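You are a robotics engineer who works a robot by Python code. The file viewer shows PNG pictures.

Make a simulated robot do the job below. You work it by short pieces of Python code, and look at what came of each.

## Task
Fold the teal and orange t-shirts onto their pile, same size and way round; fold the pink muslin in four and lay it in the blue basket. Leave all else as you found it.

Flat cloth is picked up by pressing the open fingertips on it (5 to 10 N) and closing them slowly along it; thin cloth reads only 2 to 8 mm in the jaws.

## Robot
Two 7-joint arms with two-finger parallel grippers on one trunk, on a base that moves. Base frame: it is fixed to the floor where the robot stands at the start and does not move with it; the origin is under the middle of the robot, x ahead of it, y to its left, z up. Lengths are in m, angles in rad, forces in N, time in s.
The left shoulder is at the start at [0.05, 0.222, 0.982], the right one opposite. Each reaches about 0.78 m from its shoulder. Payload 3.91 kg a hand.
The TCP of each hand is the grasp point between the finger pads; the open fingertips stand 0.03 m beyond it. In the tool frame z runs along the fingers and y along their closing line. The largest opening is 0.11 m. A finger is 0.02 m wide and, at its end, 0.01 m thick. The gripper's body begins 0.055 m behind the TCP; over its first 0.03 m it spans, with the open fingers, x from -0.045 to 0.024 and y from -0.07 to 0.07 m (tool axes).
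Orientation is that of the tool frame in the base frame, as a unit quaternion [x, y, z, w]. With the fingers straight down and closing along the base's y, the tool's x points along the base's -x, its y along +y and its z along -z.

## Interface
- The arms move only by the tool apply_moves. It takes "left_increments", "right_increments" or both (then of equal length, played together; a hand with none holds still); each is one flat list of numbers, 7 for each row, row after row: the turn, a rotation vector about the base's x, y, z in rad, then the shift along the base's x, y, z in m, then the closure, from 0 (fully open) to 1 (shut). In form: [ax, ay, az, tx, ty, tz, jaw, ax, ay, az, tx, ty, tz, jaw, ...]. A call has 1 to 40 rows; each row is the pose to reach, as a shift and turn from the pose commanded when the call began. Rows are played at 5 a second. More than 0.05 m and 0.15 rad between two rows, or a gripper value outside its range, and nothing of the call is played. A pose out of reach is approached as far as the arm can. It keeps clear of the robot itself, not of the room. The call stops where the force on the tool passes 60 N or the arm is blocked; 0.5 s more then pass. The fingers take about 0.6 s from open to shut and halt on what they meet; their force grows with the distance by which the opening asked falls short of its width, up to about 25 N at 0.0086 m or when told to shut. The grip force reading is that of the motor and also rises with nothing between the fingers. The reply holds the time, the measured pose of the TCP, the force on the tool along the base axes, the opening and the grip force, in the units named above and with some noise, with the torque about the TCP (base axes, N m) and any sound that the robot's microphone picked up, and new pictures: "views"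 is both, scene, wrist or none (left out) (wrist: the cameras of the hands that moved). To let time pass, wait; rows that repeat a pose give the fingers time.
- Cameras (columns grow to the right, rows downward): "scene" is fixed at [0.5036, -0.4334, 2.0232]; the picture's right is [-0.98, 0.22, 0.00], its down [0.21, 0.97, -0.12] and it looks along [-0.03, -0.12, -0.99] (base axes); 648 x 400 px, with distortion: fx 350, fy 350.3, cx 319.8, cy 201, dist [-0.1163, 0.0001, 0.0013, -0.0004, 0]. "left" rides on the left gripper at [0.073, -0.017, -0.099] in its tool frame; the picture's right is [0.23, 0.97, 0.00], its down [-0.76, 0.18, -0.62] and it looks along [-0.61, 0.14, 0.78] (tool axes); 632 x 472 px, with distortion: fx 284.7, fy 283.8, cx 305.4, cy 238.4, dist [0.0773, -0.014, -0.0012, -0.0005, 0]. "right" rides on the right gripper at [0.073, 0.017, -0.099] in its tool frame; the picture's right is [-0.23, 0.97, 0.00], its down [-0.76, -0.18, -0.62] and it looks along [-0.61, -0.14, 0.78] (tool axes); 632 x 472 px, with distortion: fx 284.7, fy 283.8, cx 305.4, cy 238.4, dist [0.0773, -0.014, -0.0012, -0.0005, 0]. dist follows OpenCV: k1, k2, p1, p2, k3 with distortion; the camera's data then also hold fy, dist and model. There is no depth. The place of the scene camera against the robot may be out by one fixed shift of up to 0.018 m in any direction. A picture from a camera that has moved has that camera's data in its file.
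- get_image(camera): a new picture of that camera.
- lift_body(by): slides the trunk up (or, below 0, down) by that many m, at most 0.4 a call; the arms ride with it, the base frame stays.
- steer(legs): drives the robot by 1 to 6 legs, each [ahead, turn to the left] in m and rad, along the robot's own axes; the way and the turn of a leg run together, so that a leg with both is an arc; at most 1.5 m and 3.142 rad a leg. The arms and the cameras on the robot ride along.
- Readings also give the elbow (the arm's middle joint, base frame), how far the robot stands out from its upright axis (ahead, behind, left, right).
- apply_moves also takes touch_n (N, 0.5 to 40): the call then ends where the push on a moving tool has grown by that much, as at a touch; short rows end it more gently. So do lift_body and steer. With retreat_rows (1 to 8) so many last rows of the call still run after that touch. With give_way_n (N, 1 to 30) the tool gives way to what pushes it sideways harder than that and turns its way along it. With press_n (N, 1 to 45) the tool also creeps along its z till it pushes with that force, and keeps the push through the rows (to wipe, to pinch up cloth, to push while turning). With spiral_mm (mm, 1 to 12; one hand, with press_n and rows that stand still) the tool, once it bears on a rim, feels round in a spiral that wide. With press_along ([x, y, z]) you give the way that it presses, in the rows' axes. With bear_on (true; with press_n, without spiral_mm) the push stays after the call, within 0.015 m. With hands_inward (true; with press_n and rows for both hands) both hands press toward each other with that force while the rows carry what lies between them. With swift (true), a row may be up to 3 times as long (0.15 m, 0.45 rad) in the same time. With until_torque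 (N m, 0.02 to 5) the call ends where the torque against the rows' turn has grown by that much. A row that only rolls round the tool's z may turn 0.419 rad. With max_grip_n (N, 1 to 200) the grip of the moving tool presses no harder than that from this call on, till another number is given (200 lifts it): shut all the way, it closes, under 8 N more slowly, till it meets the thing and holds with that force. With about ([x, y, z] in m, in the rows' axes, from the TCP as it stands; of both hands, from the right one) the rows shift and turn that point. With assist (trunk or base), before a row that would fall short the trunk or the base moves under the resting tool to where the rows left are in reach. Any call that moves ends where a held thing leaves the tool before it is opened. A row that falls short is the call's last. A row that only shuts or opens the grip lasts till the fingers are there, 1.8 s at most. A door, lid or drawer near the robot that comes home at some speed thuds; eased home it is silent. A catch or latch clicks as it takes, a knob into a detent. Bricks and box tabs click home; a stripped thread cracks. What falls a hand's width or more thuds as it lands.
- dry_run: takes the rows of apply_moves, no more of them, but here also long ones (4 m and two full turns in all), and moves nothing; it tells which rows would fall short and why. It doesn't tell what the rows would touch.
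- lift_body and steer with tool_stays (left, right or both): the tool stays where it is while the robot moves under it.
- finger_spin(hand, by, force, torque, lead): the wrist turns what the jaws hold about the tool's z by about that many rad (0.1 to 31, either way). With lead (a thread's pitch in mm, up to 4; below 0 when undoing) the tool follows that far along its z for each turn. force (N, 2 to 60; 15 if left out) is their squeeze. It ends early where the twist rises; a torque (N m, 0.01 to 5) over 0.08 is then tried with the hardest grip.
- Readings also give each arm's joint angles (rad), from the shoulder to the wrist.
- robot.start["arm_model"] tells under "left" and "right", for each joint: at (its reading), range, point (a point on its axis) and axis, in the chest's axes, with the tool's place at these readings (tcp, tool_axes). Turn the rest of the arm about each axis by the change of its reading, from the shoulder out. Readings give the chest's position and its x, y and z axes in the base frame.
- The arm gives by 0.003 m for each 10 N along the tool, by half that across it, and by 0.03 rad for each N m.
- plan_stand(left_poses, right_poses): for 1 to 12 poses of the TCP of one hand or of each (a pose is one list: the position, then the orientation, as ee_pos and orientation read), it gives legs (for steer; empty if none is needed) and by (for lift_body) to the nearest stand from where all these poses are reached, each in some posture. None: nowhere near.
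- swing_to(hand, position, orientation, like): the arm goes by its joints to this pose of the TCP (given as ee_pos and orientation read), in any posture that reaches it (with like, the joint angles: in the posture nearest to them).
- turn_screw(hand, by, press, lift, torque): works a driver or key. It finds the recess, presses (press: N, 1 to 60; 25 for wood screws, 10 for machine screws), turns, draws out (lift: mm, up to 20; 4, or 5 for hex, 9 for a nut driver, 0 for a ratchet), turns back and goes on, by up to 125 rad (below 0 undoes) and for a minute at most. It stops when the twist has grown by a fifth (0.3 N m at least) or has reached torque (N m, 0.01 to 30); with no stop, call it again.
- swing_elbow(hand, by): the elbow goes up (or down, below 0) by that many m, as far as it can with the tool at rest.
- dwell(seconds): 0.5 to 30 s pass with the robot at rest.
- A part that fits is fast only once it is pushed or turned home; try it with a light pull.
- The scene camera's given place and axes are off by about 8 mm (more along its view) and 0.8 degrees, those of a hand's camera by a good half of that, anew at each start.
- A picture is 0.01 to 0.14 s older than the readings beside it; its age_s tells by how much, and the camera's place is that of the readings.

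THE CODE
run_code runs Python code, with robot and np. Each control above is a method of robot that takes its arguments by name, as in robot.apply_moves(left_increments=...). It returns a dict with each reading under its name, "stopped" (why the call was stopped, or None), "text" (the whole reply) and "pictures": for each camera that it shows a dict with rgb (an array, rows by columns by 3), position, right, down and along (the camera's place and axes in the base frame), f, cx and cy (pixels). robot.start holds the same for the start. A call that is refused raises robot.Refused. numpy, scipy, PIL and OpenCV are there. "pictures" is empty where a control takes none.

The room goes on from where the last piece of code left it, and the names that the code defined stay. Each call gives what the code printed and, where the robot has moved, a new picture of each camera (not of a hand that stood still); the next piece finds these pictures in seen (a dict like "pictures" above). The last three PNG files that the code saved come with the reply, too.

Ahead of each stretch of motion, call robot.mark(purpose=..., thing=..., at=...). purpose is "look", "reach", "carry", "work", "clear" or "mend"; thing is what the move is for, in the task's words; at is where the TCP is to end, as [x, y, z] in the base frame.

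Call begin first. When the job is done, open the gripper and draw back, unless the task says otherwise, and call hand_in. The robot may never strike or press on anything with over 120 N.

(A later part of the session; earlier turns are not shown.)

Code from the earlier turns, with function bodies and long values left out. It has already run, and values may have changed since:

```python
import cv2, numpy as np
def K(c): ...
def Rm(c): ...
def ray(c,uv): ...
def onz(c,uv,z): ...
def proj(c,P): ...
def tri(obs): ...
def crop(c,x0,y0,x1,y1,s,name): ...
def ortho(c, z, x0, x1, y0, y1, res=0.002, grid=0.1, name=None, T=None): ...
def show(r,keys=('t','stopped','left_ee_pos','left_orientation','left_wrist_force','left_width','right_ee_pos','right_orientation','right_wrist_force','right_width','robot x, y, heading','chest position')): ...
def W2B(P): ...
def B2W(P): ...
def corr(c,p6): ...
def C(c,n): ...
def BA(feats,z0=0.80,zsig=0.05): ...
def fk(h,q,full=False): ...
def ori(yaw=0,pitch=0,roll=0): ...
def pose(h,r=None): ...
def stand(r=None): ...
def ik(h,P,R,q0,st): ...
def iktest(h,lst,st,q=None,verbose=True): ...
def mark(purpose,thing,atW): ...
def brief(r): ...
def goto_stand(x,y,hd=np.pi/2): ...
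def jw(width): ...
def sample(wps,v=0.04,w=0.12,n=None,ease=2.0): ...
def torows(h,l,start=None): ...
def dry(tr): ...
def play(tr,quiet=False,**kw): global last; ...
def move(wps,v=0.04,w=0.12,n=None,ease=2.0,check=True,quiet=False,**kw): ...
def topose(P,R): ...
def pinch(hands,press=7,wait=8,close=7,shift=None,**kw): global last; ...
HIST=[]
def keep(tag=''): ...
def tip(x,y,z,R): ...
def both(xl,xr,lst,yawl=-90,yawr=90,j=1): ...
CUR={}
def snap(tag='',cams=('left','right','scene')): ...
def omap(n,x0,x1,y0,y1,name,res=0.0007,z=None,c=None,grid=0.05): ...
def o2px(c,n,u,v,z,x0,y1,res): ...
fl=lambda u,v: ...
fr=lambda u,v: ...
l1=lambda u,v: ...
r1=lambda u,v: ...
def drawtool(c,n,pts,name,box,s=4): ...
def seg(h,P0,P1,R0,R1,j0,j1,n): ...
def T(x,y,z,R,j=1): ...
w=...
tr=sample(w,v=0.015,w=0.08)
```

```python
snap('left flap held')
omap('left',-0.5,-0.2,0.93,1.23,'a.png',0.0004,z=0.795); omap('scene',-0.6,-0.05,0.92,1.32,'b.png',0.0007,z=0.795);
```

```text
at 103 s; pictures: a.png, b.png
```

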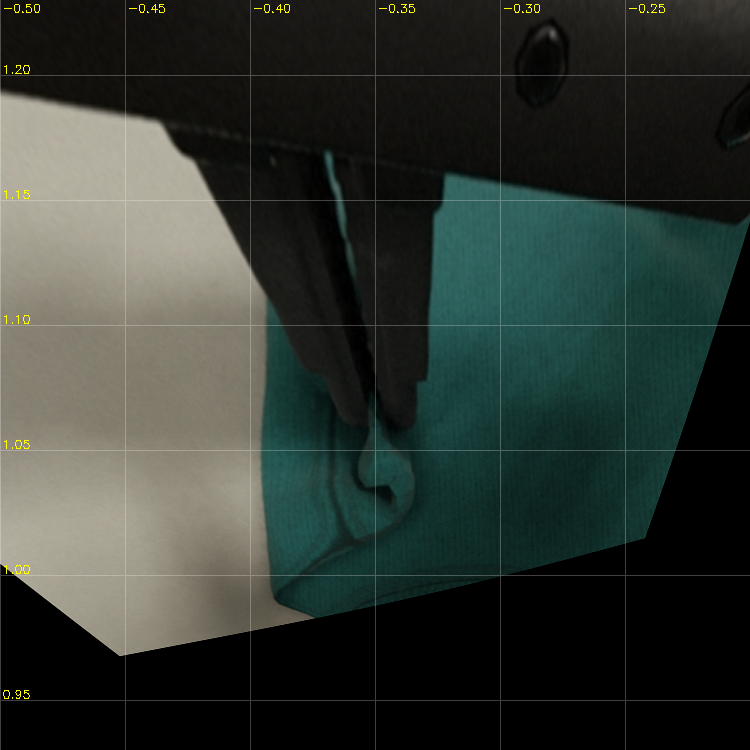

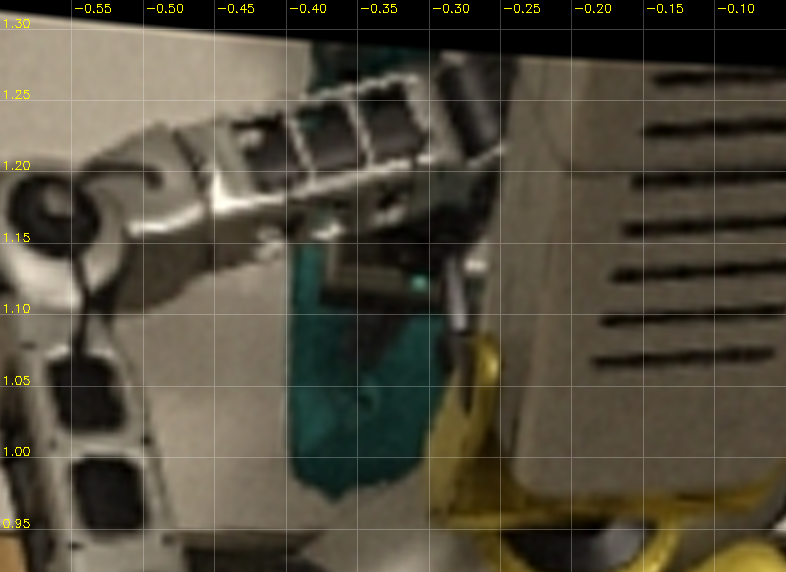

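```python
mark('clear','teal t-shirt',[-0.30,1.20,1.0])
w={'left':[T(-0.347,1.064,0.805,ori(0,0,8),jw(0.04)),T(-0.343,1.064,0.85,ori(0,0,6),jw(0.05)),([-0.45,1.02,0.99],ori(0),jw(0.10))],
   'right':[T(-0.37,1.285,0.805,ori(90,0,35),jw(0.045)),T(-0.335,1.285,0.85,ori(90,0,28),jw(0.06)),([-0.27,1.19,0.99],ori(45),jw(0.10))]}
move(w,v=0.03); snap('left flap done')
omap('left',-0.55,-0.1,0.93,1.42,'a.png',0.0005); omap('right',-0.55,-0.1,0.93,1.42,'b.png',0.0005);
```

```text
DRY: every row is in reach
t=106.3 stopped=None
 left P=[-0.45    1.0203  0.9903] z=[ 0. -0. -1.] y=[-1. -0. -0.] F=[ 1.1  0.9 -0.2] w=0.0987 gf=0.0 q=[ 1.66  0.16 -1.48  1.86  1.69 -1.64  1.09]
 right P=[-0.2699  1.189   0.9898] z=[-0.    0.01 -1.  ] y=[-0.7  -0.71 -0.  ] F=[-1.   1.5  0.2] w=0.0987 gf=0.2 q=[ 1.68  1.23 -1.51  2.14  1.69 -1.68  0.75] 
 stand [-0.29   0.735  1.13   2.193] left joints allow a turn about the tool's z of: [4.014, -1.92] right joints allow a turn about the tool's z of: [2.269, -3.665]
at 106 s; pictures: scene, right, left, a.png, b.png
```

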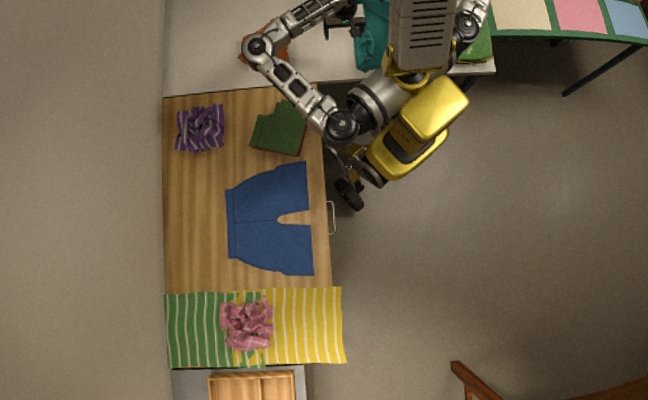

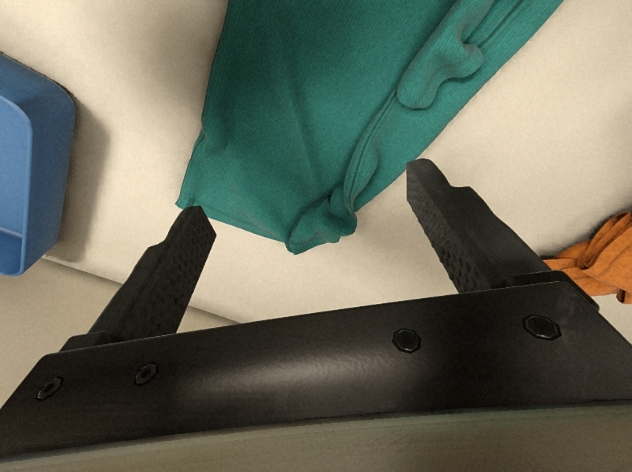

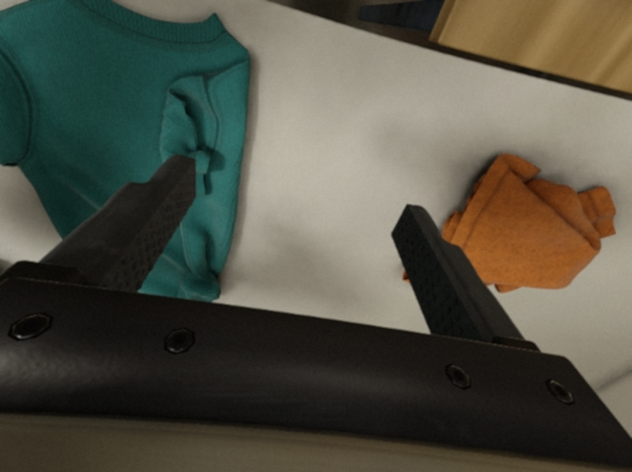

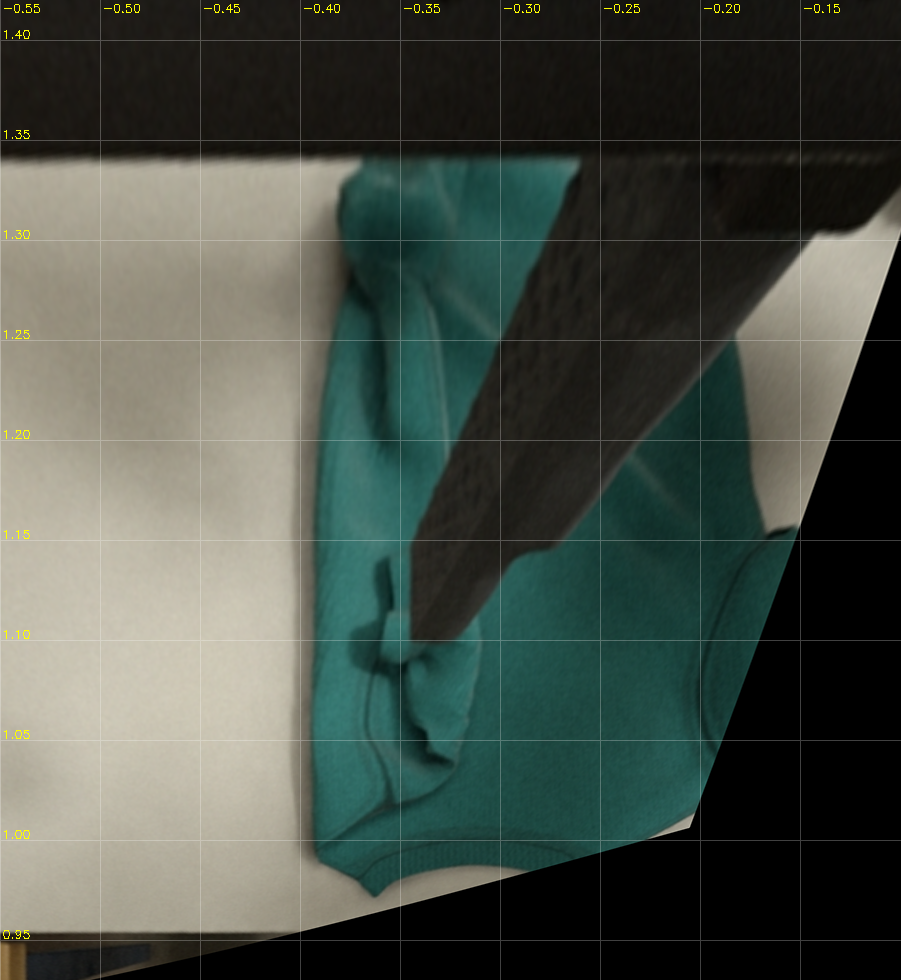

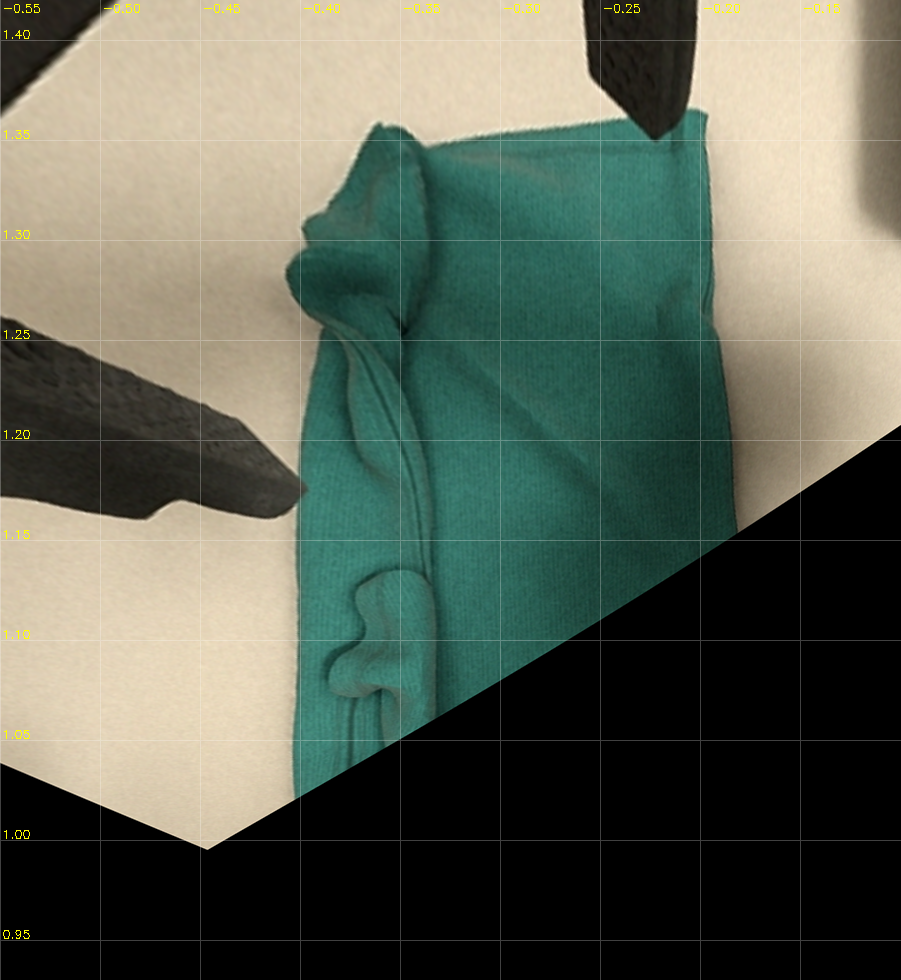

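```python
for hd in (65,70):
    st=np.array([-0.29,0.735,1.132,np.deg2rad(hd)]); print(hd)
    iktest('left',[([-0.12,1.0,0.99],ori(-55)),([-0.20,1.25,0.92],ori(-10)),([-0.208,1.315,0.812],ori(0)),([-0.30,1.315,0.825],ori(0,0,-30))],st)
    iktest('right',[([0.12,0.95,0.99],ori(-10)),([-0.12,1.03,0.92],ori(0)),([-0.168,1.07,0.812],ori(0)),([-0.29,1.07,0.83],ori(0,0,-5))],st)
```

```text
65
left [-0.12  1.    0.99] q [ 1.66  0.14 -1.49  1.89  1.68 -1.63  1.24] err 0.000 0.00 elbow [-0.36  1.15  1.16]
left [-0.2   1.25  0.92] q [ 1.54  0.53 -1.59  1.46  1.55 -1.53  1.19] err 0.000 0.00 elbow [-0.48  1.17  1.12]
left [-0.208  1.315  0.812] q [ 1.36  0.41 -1.64  1.03  1.48 -1.34  1.08] err 0.000 0.00 elbow [-0.44  1.17  1.07]
left [-0.3    1.315  0.825] q [ 1.16  0.95 -1.43  1.43  1.74 -0.95  0.76] err 0.000 0.00 elbow [-0.61  1.13  1.06]
right [0.12 0.95 0.99] q [ 1.67  1.2  -1.52  2.1   1.68 -1.68  0.64] err 0.000 0.00 elbow [0.23 0.69 1.15]
right [-0.12  1.03  0.92] q [ 1.54  0.39 -1.61  2.01  1.52 -1.54  1.18] err 0.000 0.00 elbow [0.14 0.9  1.12]
right [-0.168  1.07   0.812] q [ 1.35  0.16 -1.76  1.7   1.32 -1.38  1.14] err 0.000 0.00 elbow [0.08 0.94 1.06]
right [-0.29  1.07  0.83] q [ 1.34 -0.26 -1.75  1.44  1.34 -1.51  1.3 ] err 0.000 0.00 elbow [-0.04  0.98  1.06]
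70
left [-0.12  1.    0.99] q [ 1.66  0.05 -1.49  1.82  1.68 -1.63  1.17] err 0.000 0.00 elbow [-0.37  1.13  1.16]
left [-0.2   1.25  0.92] q [ 1.54  0.39 -1.6   1.34  1.55 -1.53  1.13] err 0.000 0.00 elbow [-0.47  1.16  1.12]
left [-0.208  1.315  0.812] q [ 1.36  0.24 -1.64  0.87  1.49 -1.34  0.99] err 0.000 0.00 elbow [-0.43  1.15  1.07]
left [-0.3    1.315  0.825] q [ 1.17  0.8  -1.41  1.32  1.73 -1.    0.72] err 0.000 0.00 elbow [-0.6   1.12  1.05]
right [0.12 0.95 0.99] q [ 1.68  1.35 -1.51  2.17  1.68 -1.69  0.65] err 0.000 0.00 elbow [0.23 0.69 1.14]
right [-0.12  1.03  0.92] q [ 1.53  0.5  -1.61  2.09  1.51 -1.54  1.24] err 0.000 0.00 elbow [0.15 0.92 1.12]
right [-0.168  1.07   0.812] q [ 1.34  0.27 -1.76  1.78  1.3  -1.38  1.21] err 0.000 0.00 elbow [0.09 0.95 1.06]
right [-0.29  1.07  0.83] q [ 1.34 -0.16 -1.74  1.52  1.34 -1.52  1.37] err 0.000 0.00 elbow [-0.03  0.99  1.06]
at 106 s; pictures: none, as the robot has not moved
```

```python
mark('reach','teal t-shirt',[-0.208,1.315,0.84])
last=robot.steer(legs=[[0,float(np.deg2rad(65)-stand()[3])]]); brief(last)
wl=[([-0.20,1.25,0.92],ori(-10),jw(0.06)),([-0.21,1.315,0.85],ori(0),jw(0.052))]
wr=[([-0.11,1.03,0.93],ori(0),jw(0.06)),([-0.168,1.075,0.85],ori(0),jw(0.052))]
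move({'left':wl,'right':wr}); snap('pre right flap')
omap('left',-0.35,-0.05,1.15,1.45,'a.png',0.0004); omap('right',-0.35,-0.05,0.95,1.25,'b.png',0.0004);
```

```text
t=109.4 stopped=None
 left P=[-0.1216  1.0155  0.9899] z=[-0. -0. -1.] y=[-0.49  0.87 -0.  ] F=[ 1.7 -0.9  0.5] w=0.0987 gf=0.1 q=[ 1.66  0.16 -1.48  1.86  1.69 -1.64  1.09]
 right P=[0.1144 0.9423 0.9899] z=[ 0.  0. -1.] y=[-0.96  0.27 -0.  ] F=[-0.   0.8  0.3] w=0.0987 gf=0.1 q=[ 1.68  1.23 -1.51  2.14  1.69 -1.69  0.76] 
 stand [-0.291  0.735  1.13   1.14 ] 
DRY: every row is in reach
t=112.6 stopped=None
 left P=[-0.2094  1.3148  0.8502] z=[-0. -0. -1.] y=[-1.    0.01  0.  ] F=[-0.4 -0.9  1. ] w=0.0517 gf=0.1 q=[ 1.42  0.44 -1.61  1.09  1.49 -1.42  1.09]
 right P=[-0.1675  1.0749  0.8496] z=[-0.01  0.   -1.  ] y=[-1.    0.    0.01] F=[0.1 0.1 0.5] w=0.0514 gf=0.0 q=[ 1.42  0.18 -1.71  1.74  1.4  -1.43  1.15] 
 stand [-0.29   0.735  1.13   1.14 ] left joints allow a turn about the tool's z of: [4.014, -1.92] right joints allow a turn about the tool's z of: [1.92, -4.014]
at 113 s; pictures: scene, right, left, a.png, b.png
```

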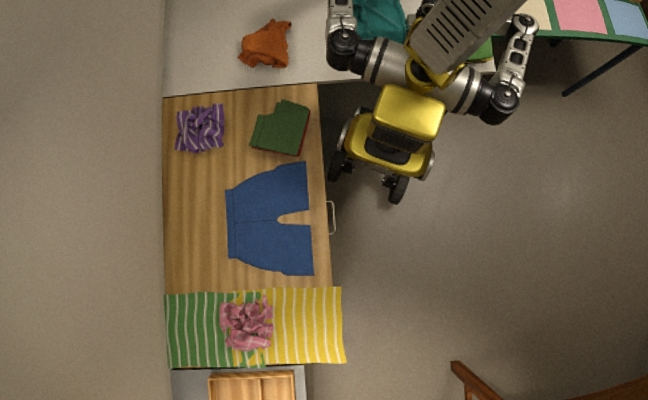

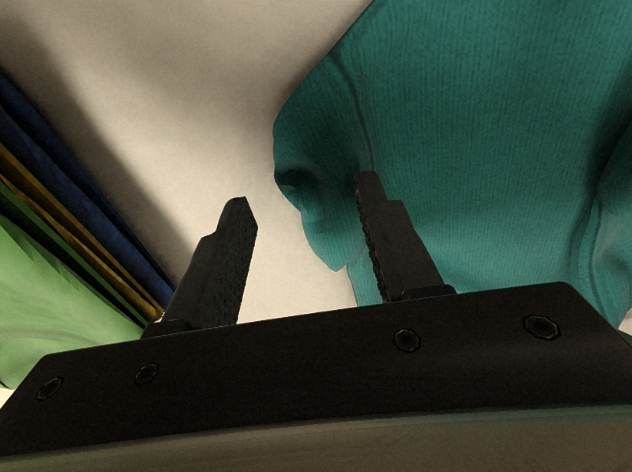

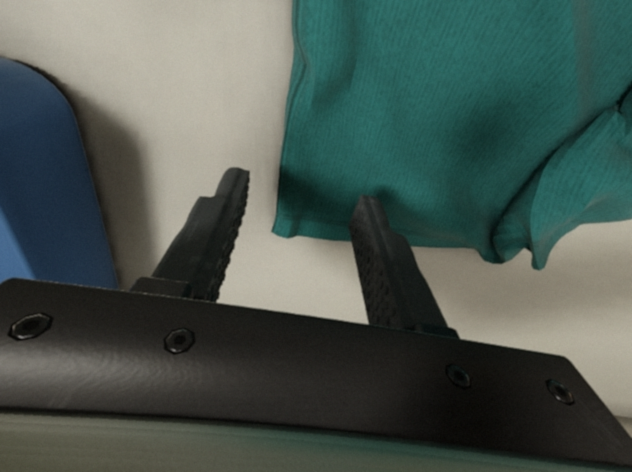

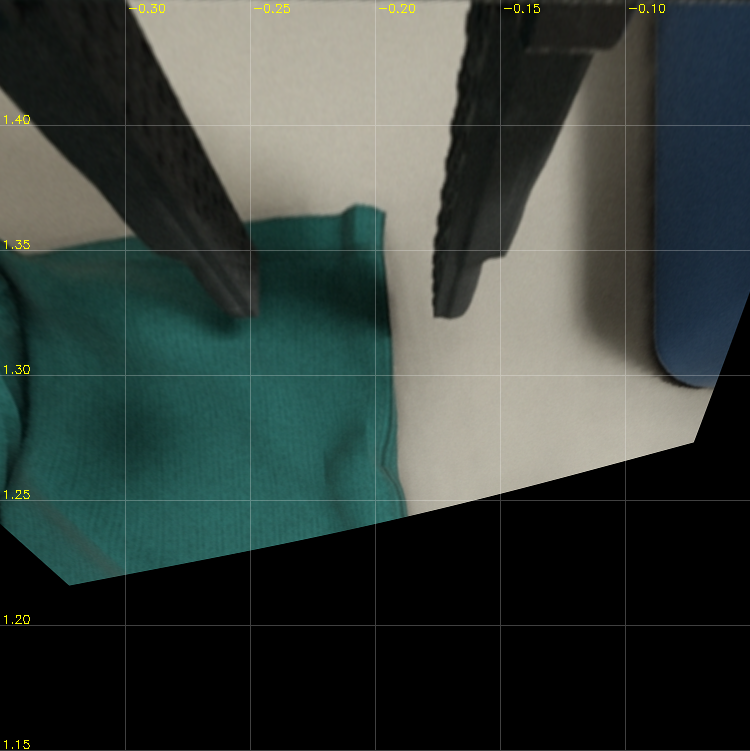

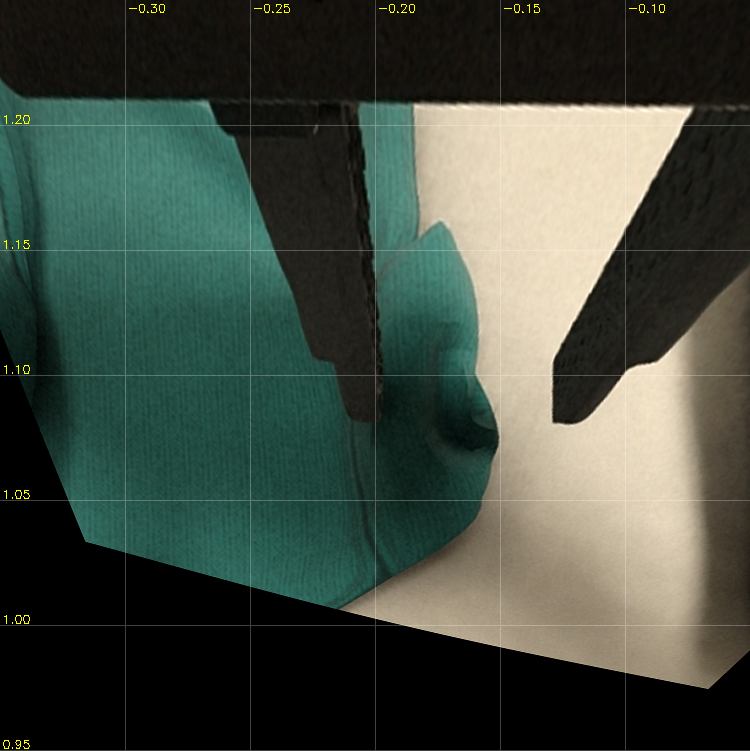

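```python
move({'left':[([-0.209,1.332,0.822],ori(0),jw(0.052))],'right':[([-0.167,1.068,0.822],ori(0),jw(0.052))]},v=0.015,ease=1,check=False,quiet=True)
pinch(['left','right'],7,3,6,shift={'left':[-0.016,0,0],'right':[-0.017,0,0]});
```

```text
t=116.3 stopped=None
 left P=[-0.2244  1.3316  0.8125] z=[ 0.    0.01 -1.  ] y=[-1.   -0.01 -0.  ] F=[2.4 0.3 5.4] w=0.0027 gf=10.8 q=[ 1.34  0.42 -1.6   0.99  1.46 -1.35  1.01]
 right P=[-0.1834  1.0683  0.8152] z=[ 0.01  0.   -1.  ] y=[-1.   -0.   -0.01] F=[2.7 0.1 7.1] w=0.0032 gf=20.6 q=[ 1.35  0.12 -1.76  1.69  1.32 -1.4   1.18] 
 stand [-0.29   0.734  1.13   1.14 ] left joints allow a turn about the tool's z of: [4.014, -1.92] right joints allow a turn about the tool's z of: [2.269, -4.189]
at 116 s; pictures: scene, right, left
```

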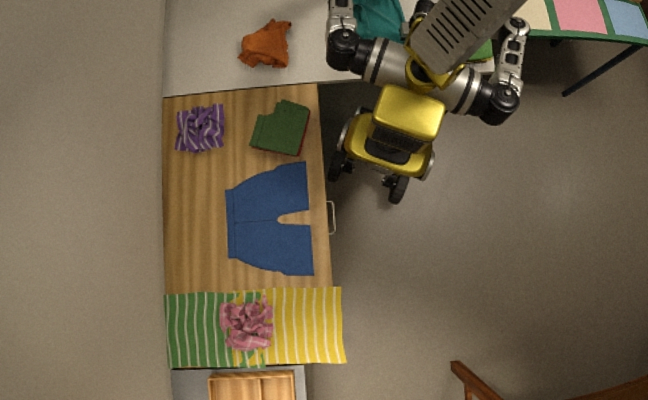

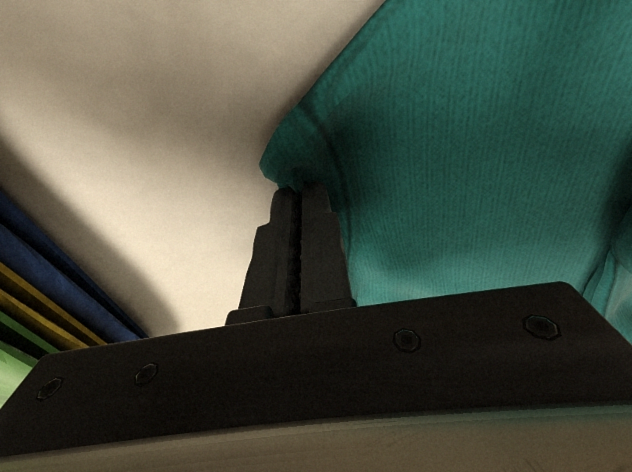

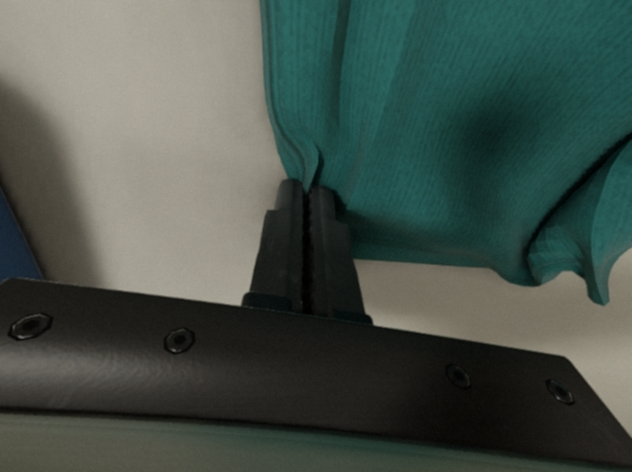

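```python
mark('work','teal t-shirt',[-0.30,1.33,0.825])
w={'left':[T(-0.225,1.331,0.789,ori(0)),T(-0.235,1.331,0.815,ori(0,0,-4)),T(-0.26,1.33,0.832,ori(0,0,-12)),T(-0.283,1.329,0.822,ori(0,0,-22)),T(-0.292,1.328,0.803,ori(0,0,-30))],
   'right':[T(-0.184,1.068,0.791,ori(0)),T(-0.198,1.068,0.822,ori(0)),T(-0.228,1.068,0.84,ori(0,0,-3)),T(-0.256,1.068,0.826,ori(0,0,-7)),T(-0.268,1.068,0.803,ori(0,0,-10))]}
tr=sample(w,v=0.014,w=0.08)
for h in tr: tr[h]=[pose(h)+(1,)]*1+tr[h]
dry(tr); play(tr); snap('right flap held')
omap('left',-0.45,-0.15,1.15,1.45,'a.png',0.0004,z=0.795); omap('right',-0.45,-0.15,0.95,1.25,'b.png',0.0004,z=0.795);
```

```text
DRY: every row is in reach
t=119.4 stopped=None
 left P=[-0.3083  1.3285  0.8262] z=[ 0.5  -0.   -0.86] y=[-0.86  0.   -0.5 ] F=[-0.5 -0.4  0.8] w=0.0025 gf=11.7 q=[ 1.14  0.93 -1.38  1.36  1.76 -1.    0.69]
 right P=[-0.274   1.068   0.8302] z=[ 0.17 -0.   -0.99] y=[-0.99  0.   -0.17] F=[ 0.7 -0.3  0.9] w=0.0029 gf=19.9 q=[ 1.39 -0.26 -1.79  1.46  1.38 -1.55  1.33] 
 stand [-0.29   0.735  1.13   1.14 ] left joints allow a turn about the tool's z of: [3.665, -2.269] right joints allow a turn about the tool's z of: [1.745, -4.189]
at 119 s; pictures: scene, right, left, a.png, b.png
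```

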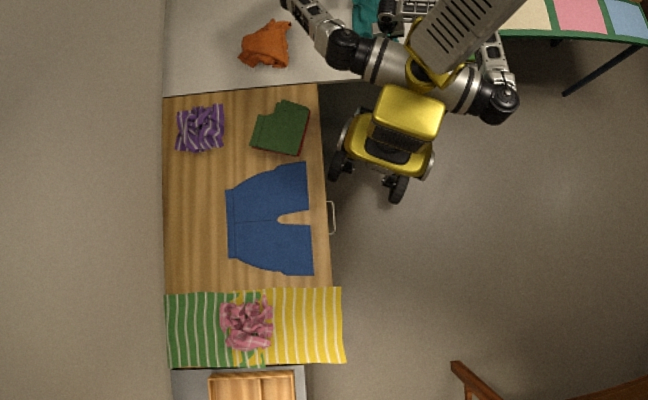

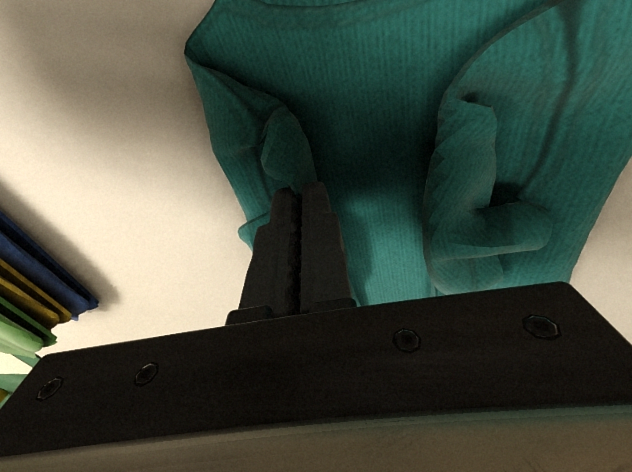

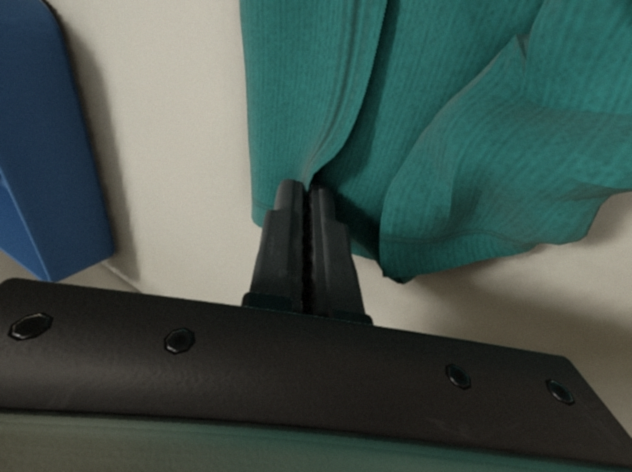

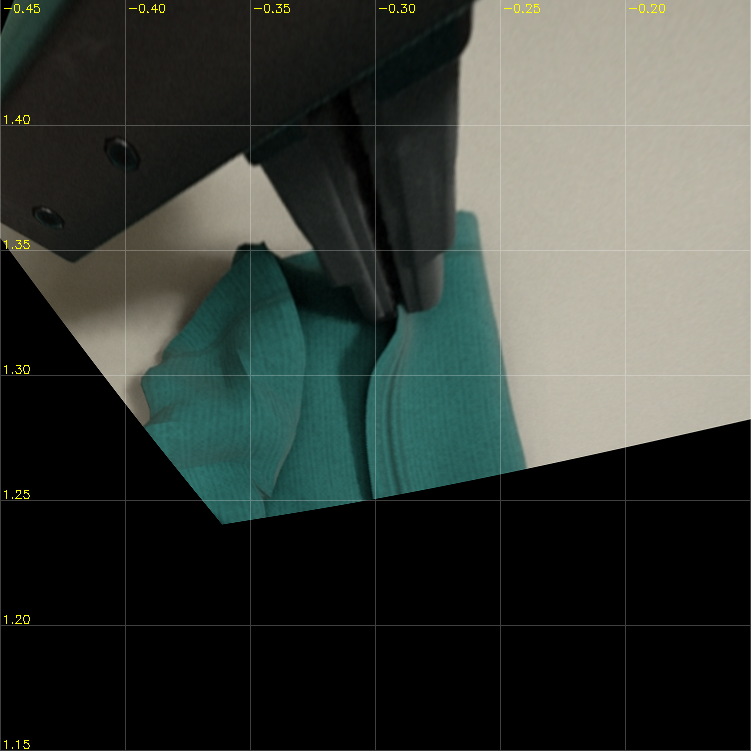

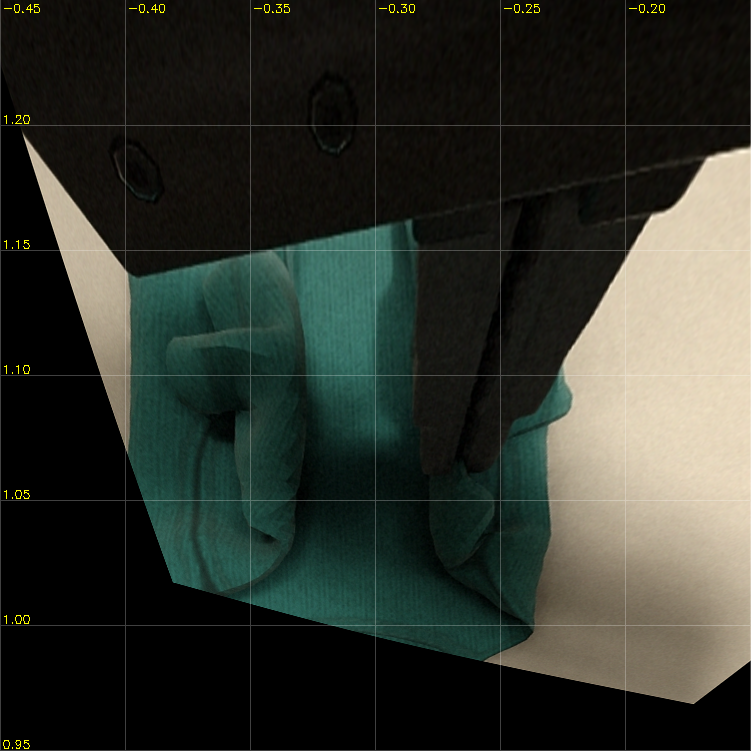

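```python
mark('clear','teal t-shirt',[-0.15,1.05,1.0])
w={'left':[T(-0.295,1.328,0.801,ori(0,0,-32)),T(-0.303,1.328,0.806,ori(0,0,-32),jw(0.028)),T(-0.335,1.32,0.86,ori(0,0,-25),jw(0.04)),([-0.37,1.18,1.0],ori(-25),jw(0.10))],
   'right':[T(-0.277,1.068,0.801,ori(0,0,-12)),T(-0.282,1.068,0.806,ori(0,0,-12),jw(0.028)),T(-0.285,1.068,0.86,ori(0,0,-8),jw(0.04)),([-0.17,1.0,1.0],ori(0),jw(0.10))]}
move(w,v=0.03); snap('right flap done')
omap('left',-0.5,-0.1,0.93,1.42,'a.png',0.0005,z=0.795); omap('right',-0.5,-0.1,0.93,1.42,'b.png',0.0005,z=0.795);
```

```text
DRY: every row is in reach
t=122.6 stopped=None
 left P=[-0.3701  1.1799  1.0002] z=[-0. -0. -1.] y=[-0.91  0.42  0.  ] F=[0.1 0.5 0.7] w=0.1004 gf=0.1 q=[ 1.57  1.12 -1.35  2.09  1.68 -1.76  0.97]
 right P=[-0.1701  0.9994  0.9996] z=[-0.  0. -1.] y=[-1.   -0.01  0.  ] F=[1.1 1.  0.4] w=0.1008 gf=0.0 q=[ 1.62  0.26 -1.39  2.07  1.7  -1.71  1.39] 
 stand [-0.29   0.735  1.129  1.14 ] left joints allow a turn about the tool's z of: [3.84, -1.92] right joints allow a turn about the tool's z of: [1.571, -4.363]
at 123 s; pictures: scene, right, left, a.png, b.png
```

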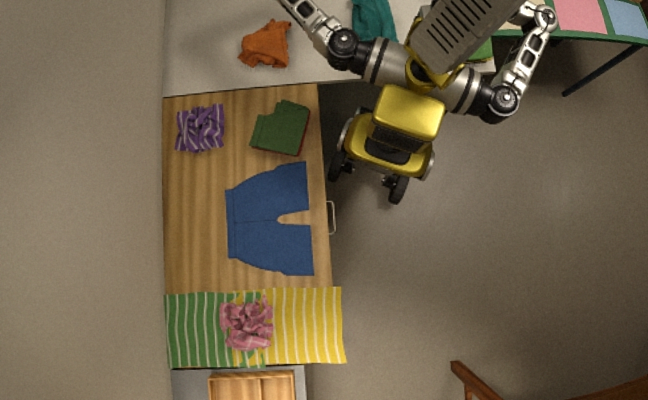

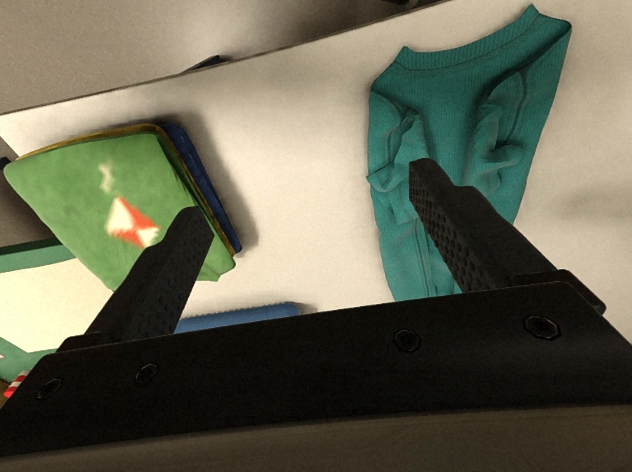

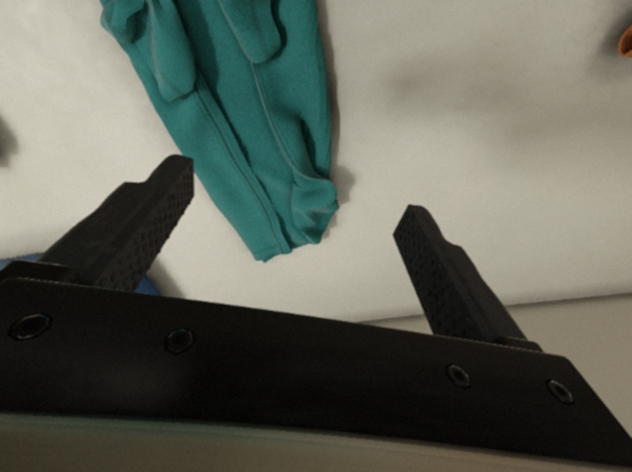

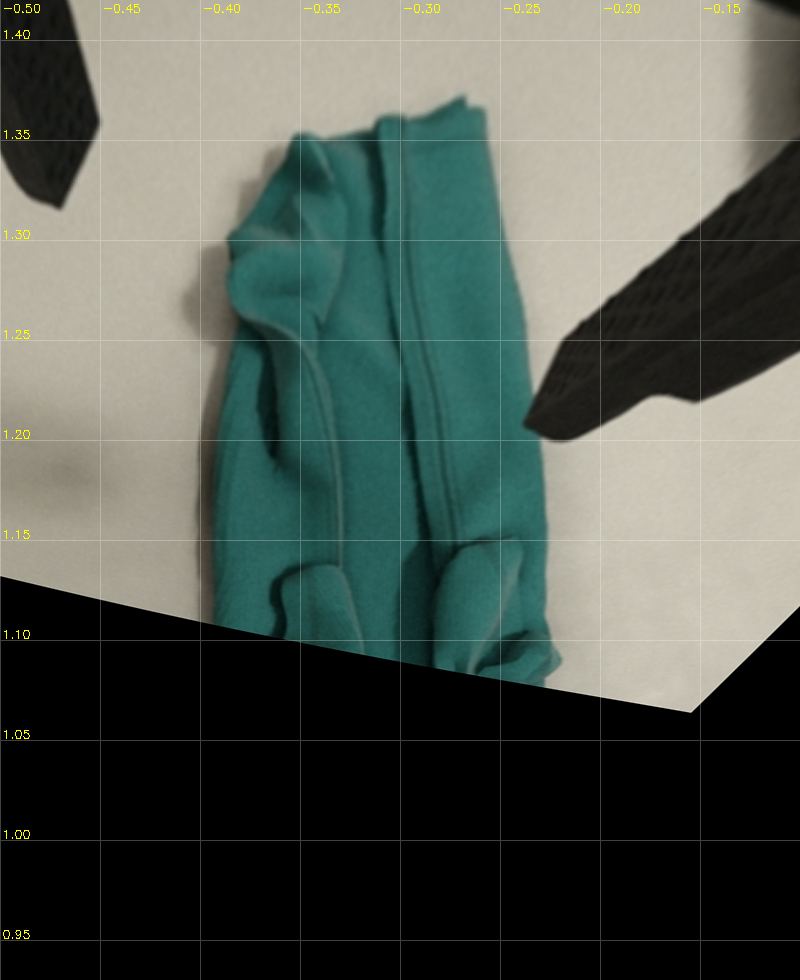

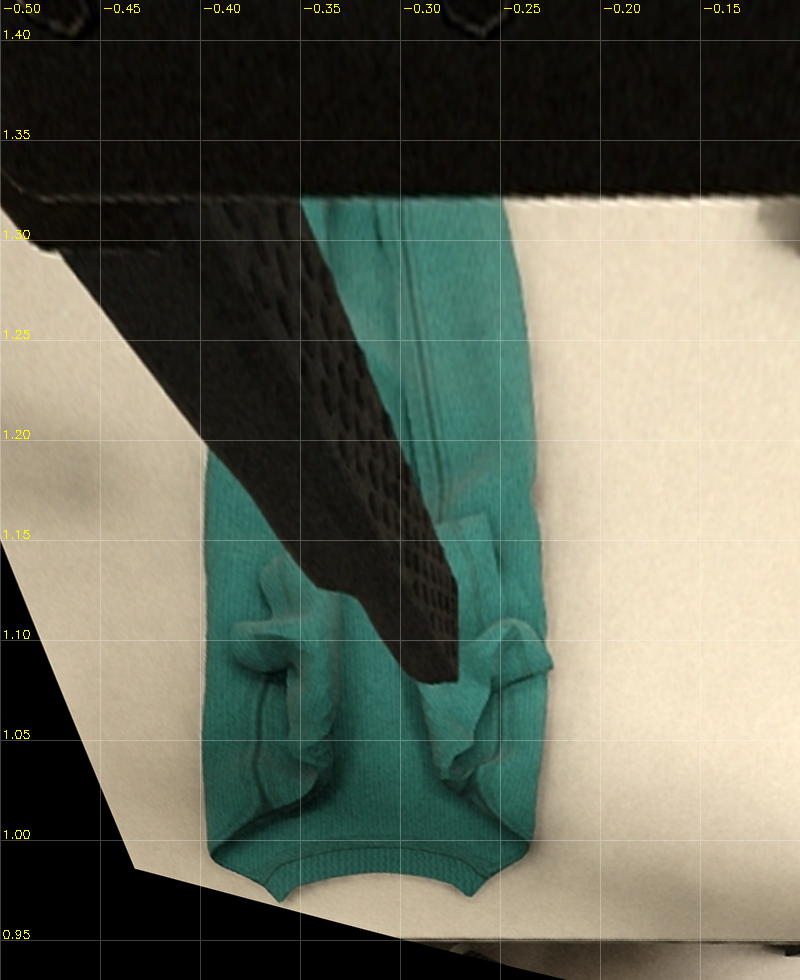

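```python
crop(CUR['right'],350,40,570,240,7,'a.png'); crop(CUR['left'],90,0,350,270,5,'b.png')
c=[c for t,n,c in HIST if t=='right flap held' and n=='right'][0]; crop(c,170,0,632,310,3.3,'c.png')
```

```text
at 123 s; pictures: a.png, b.png, c.png
```

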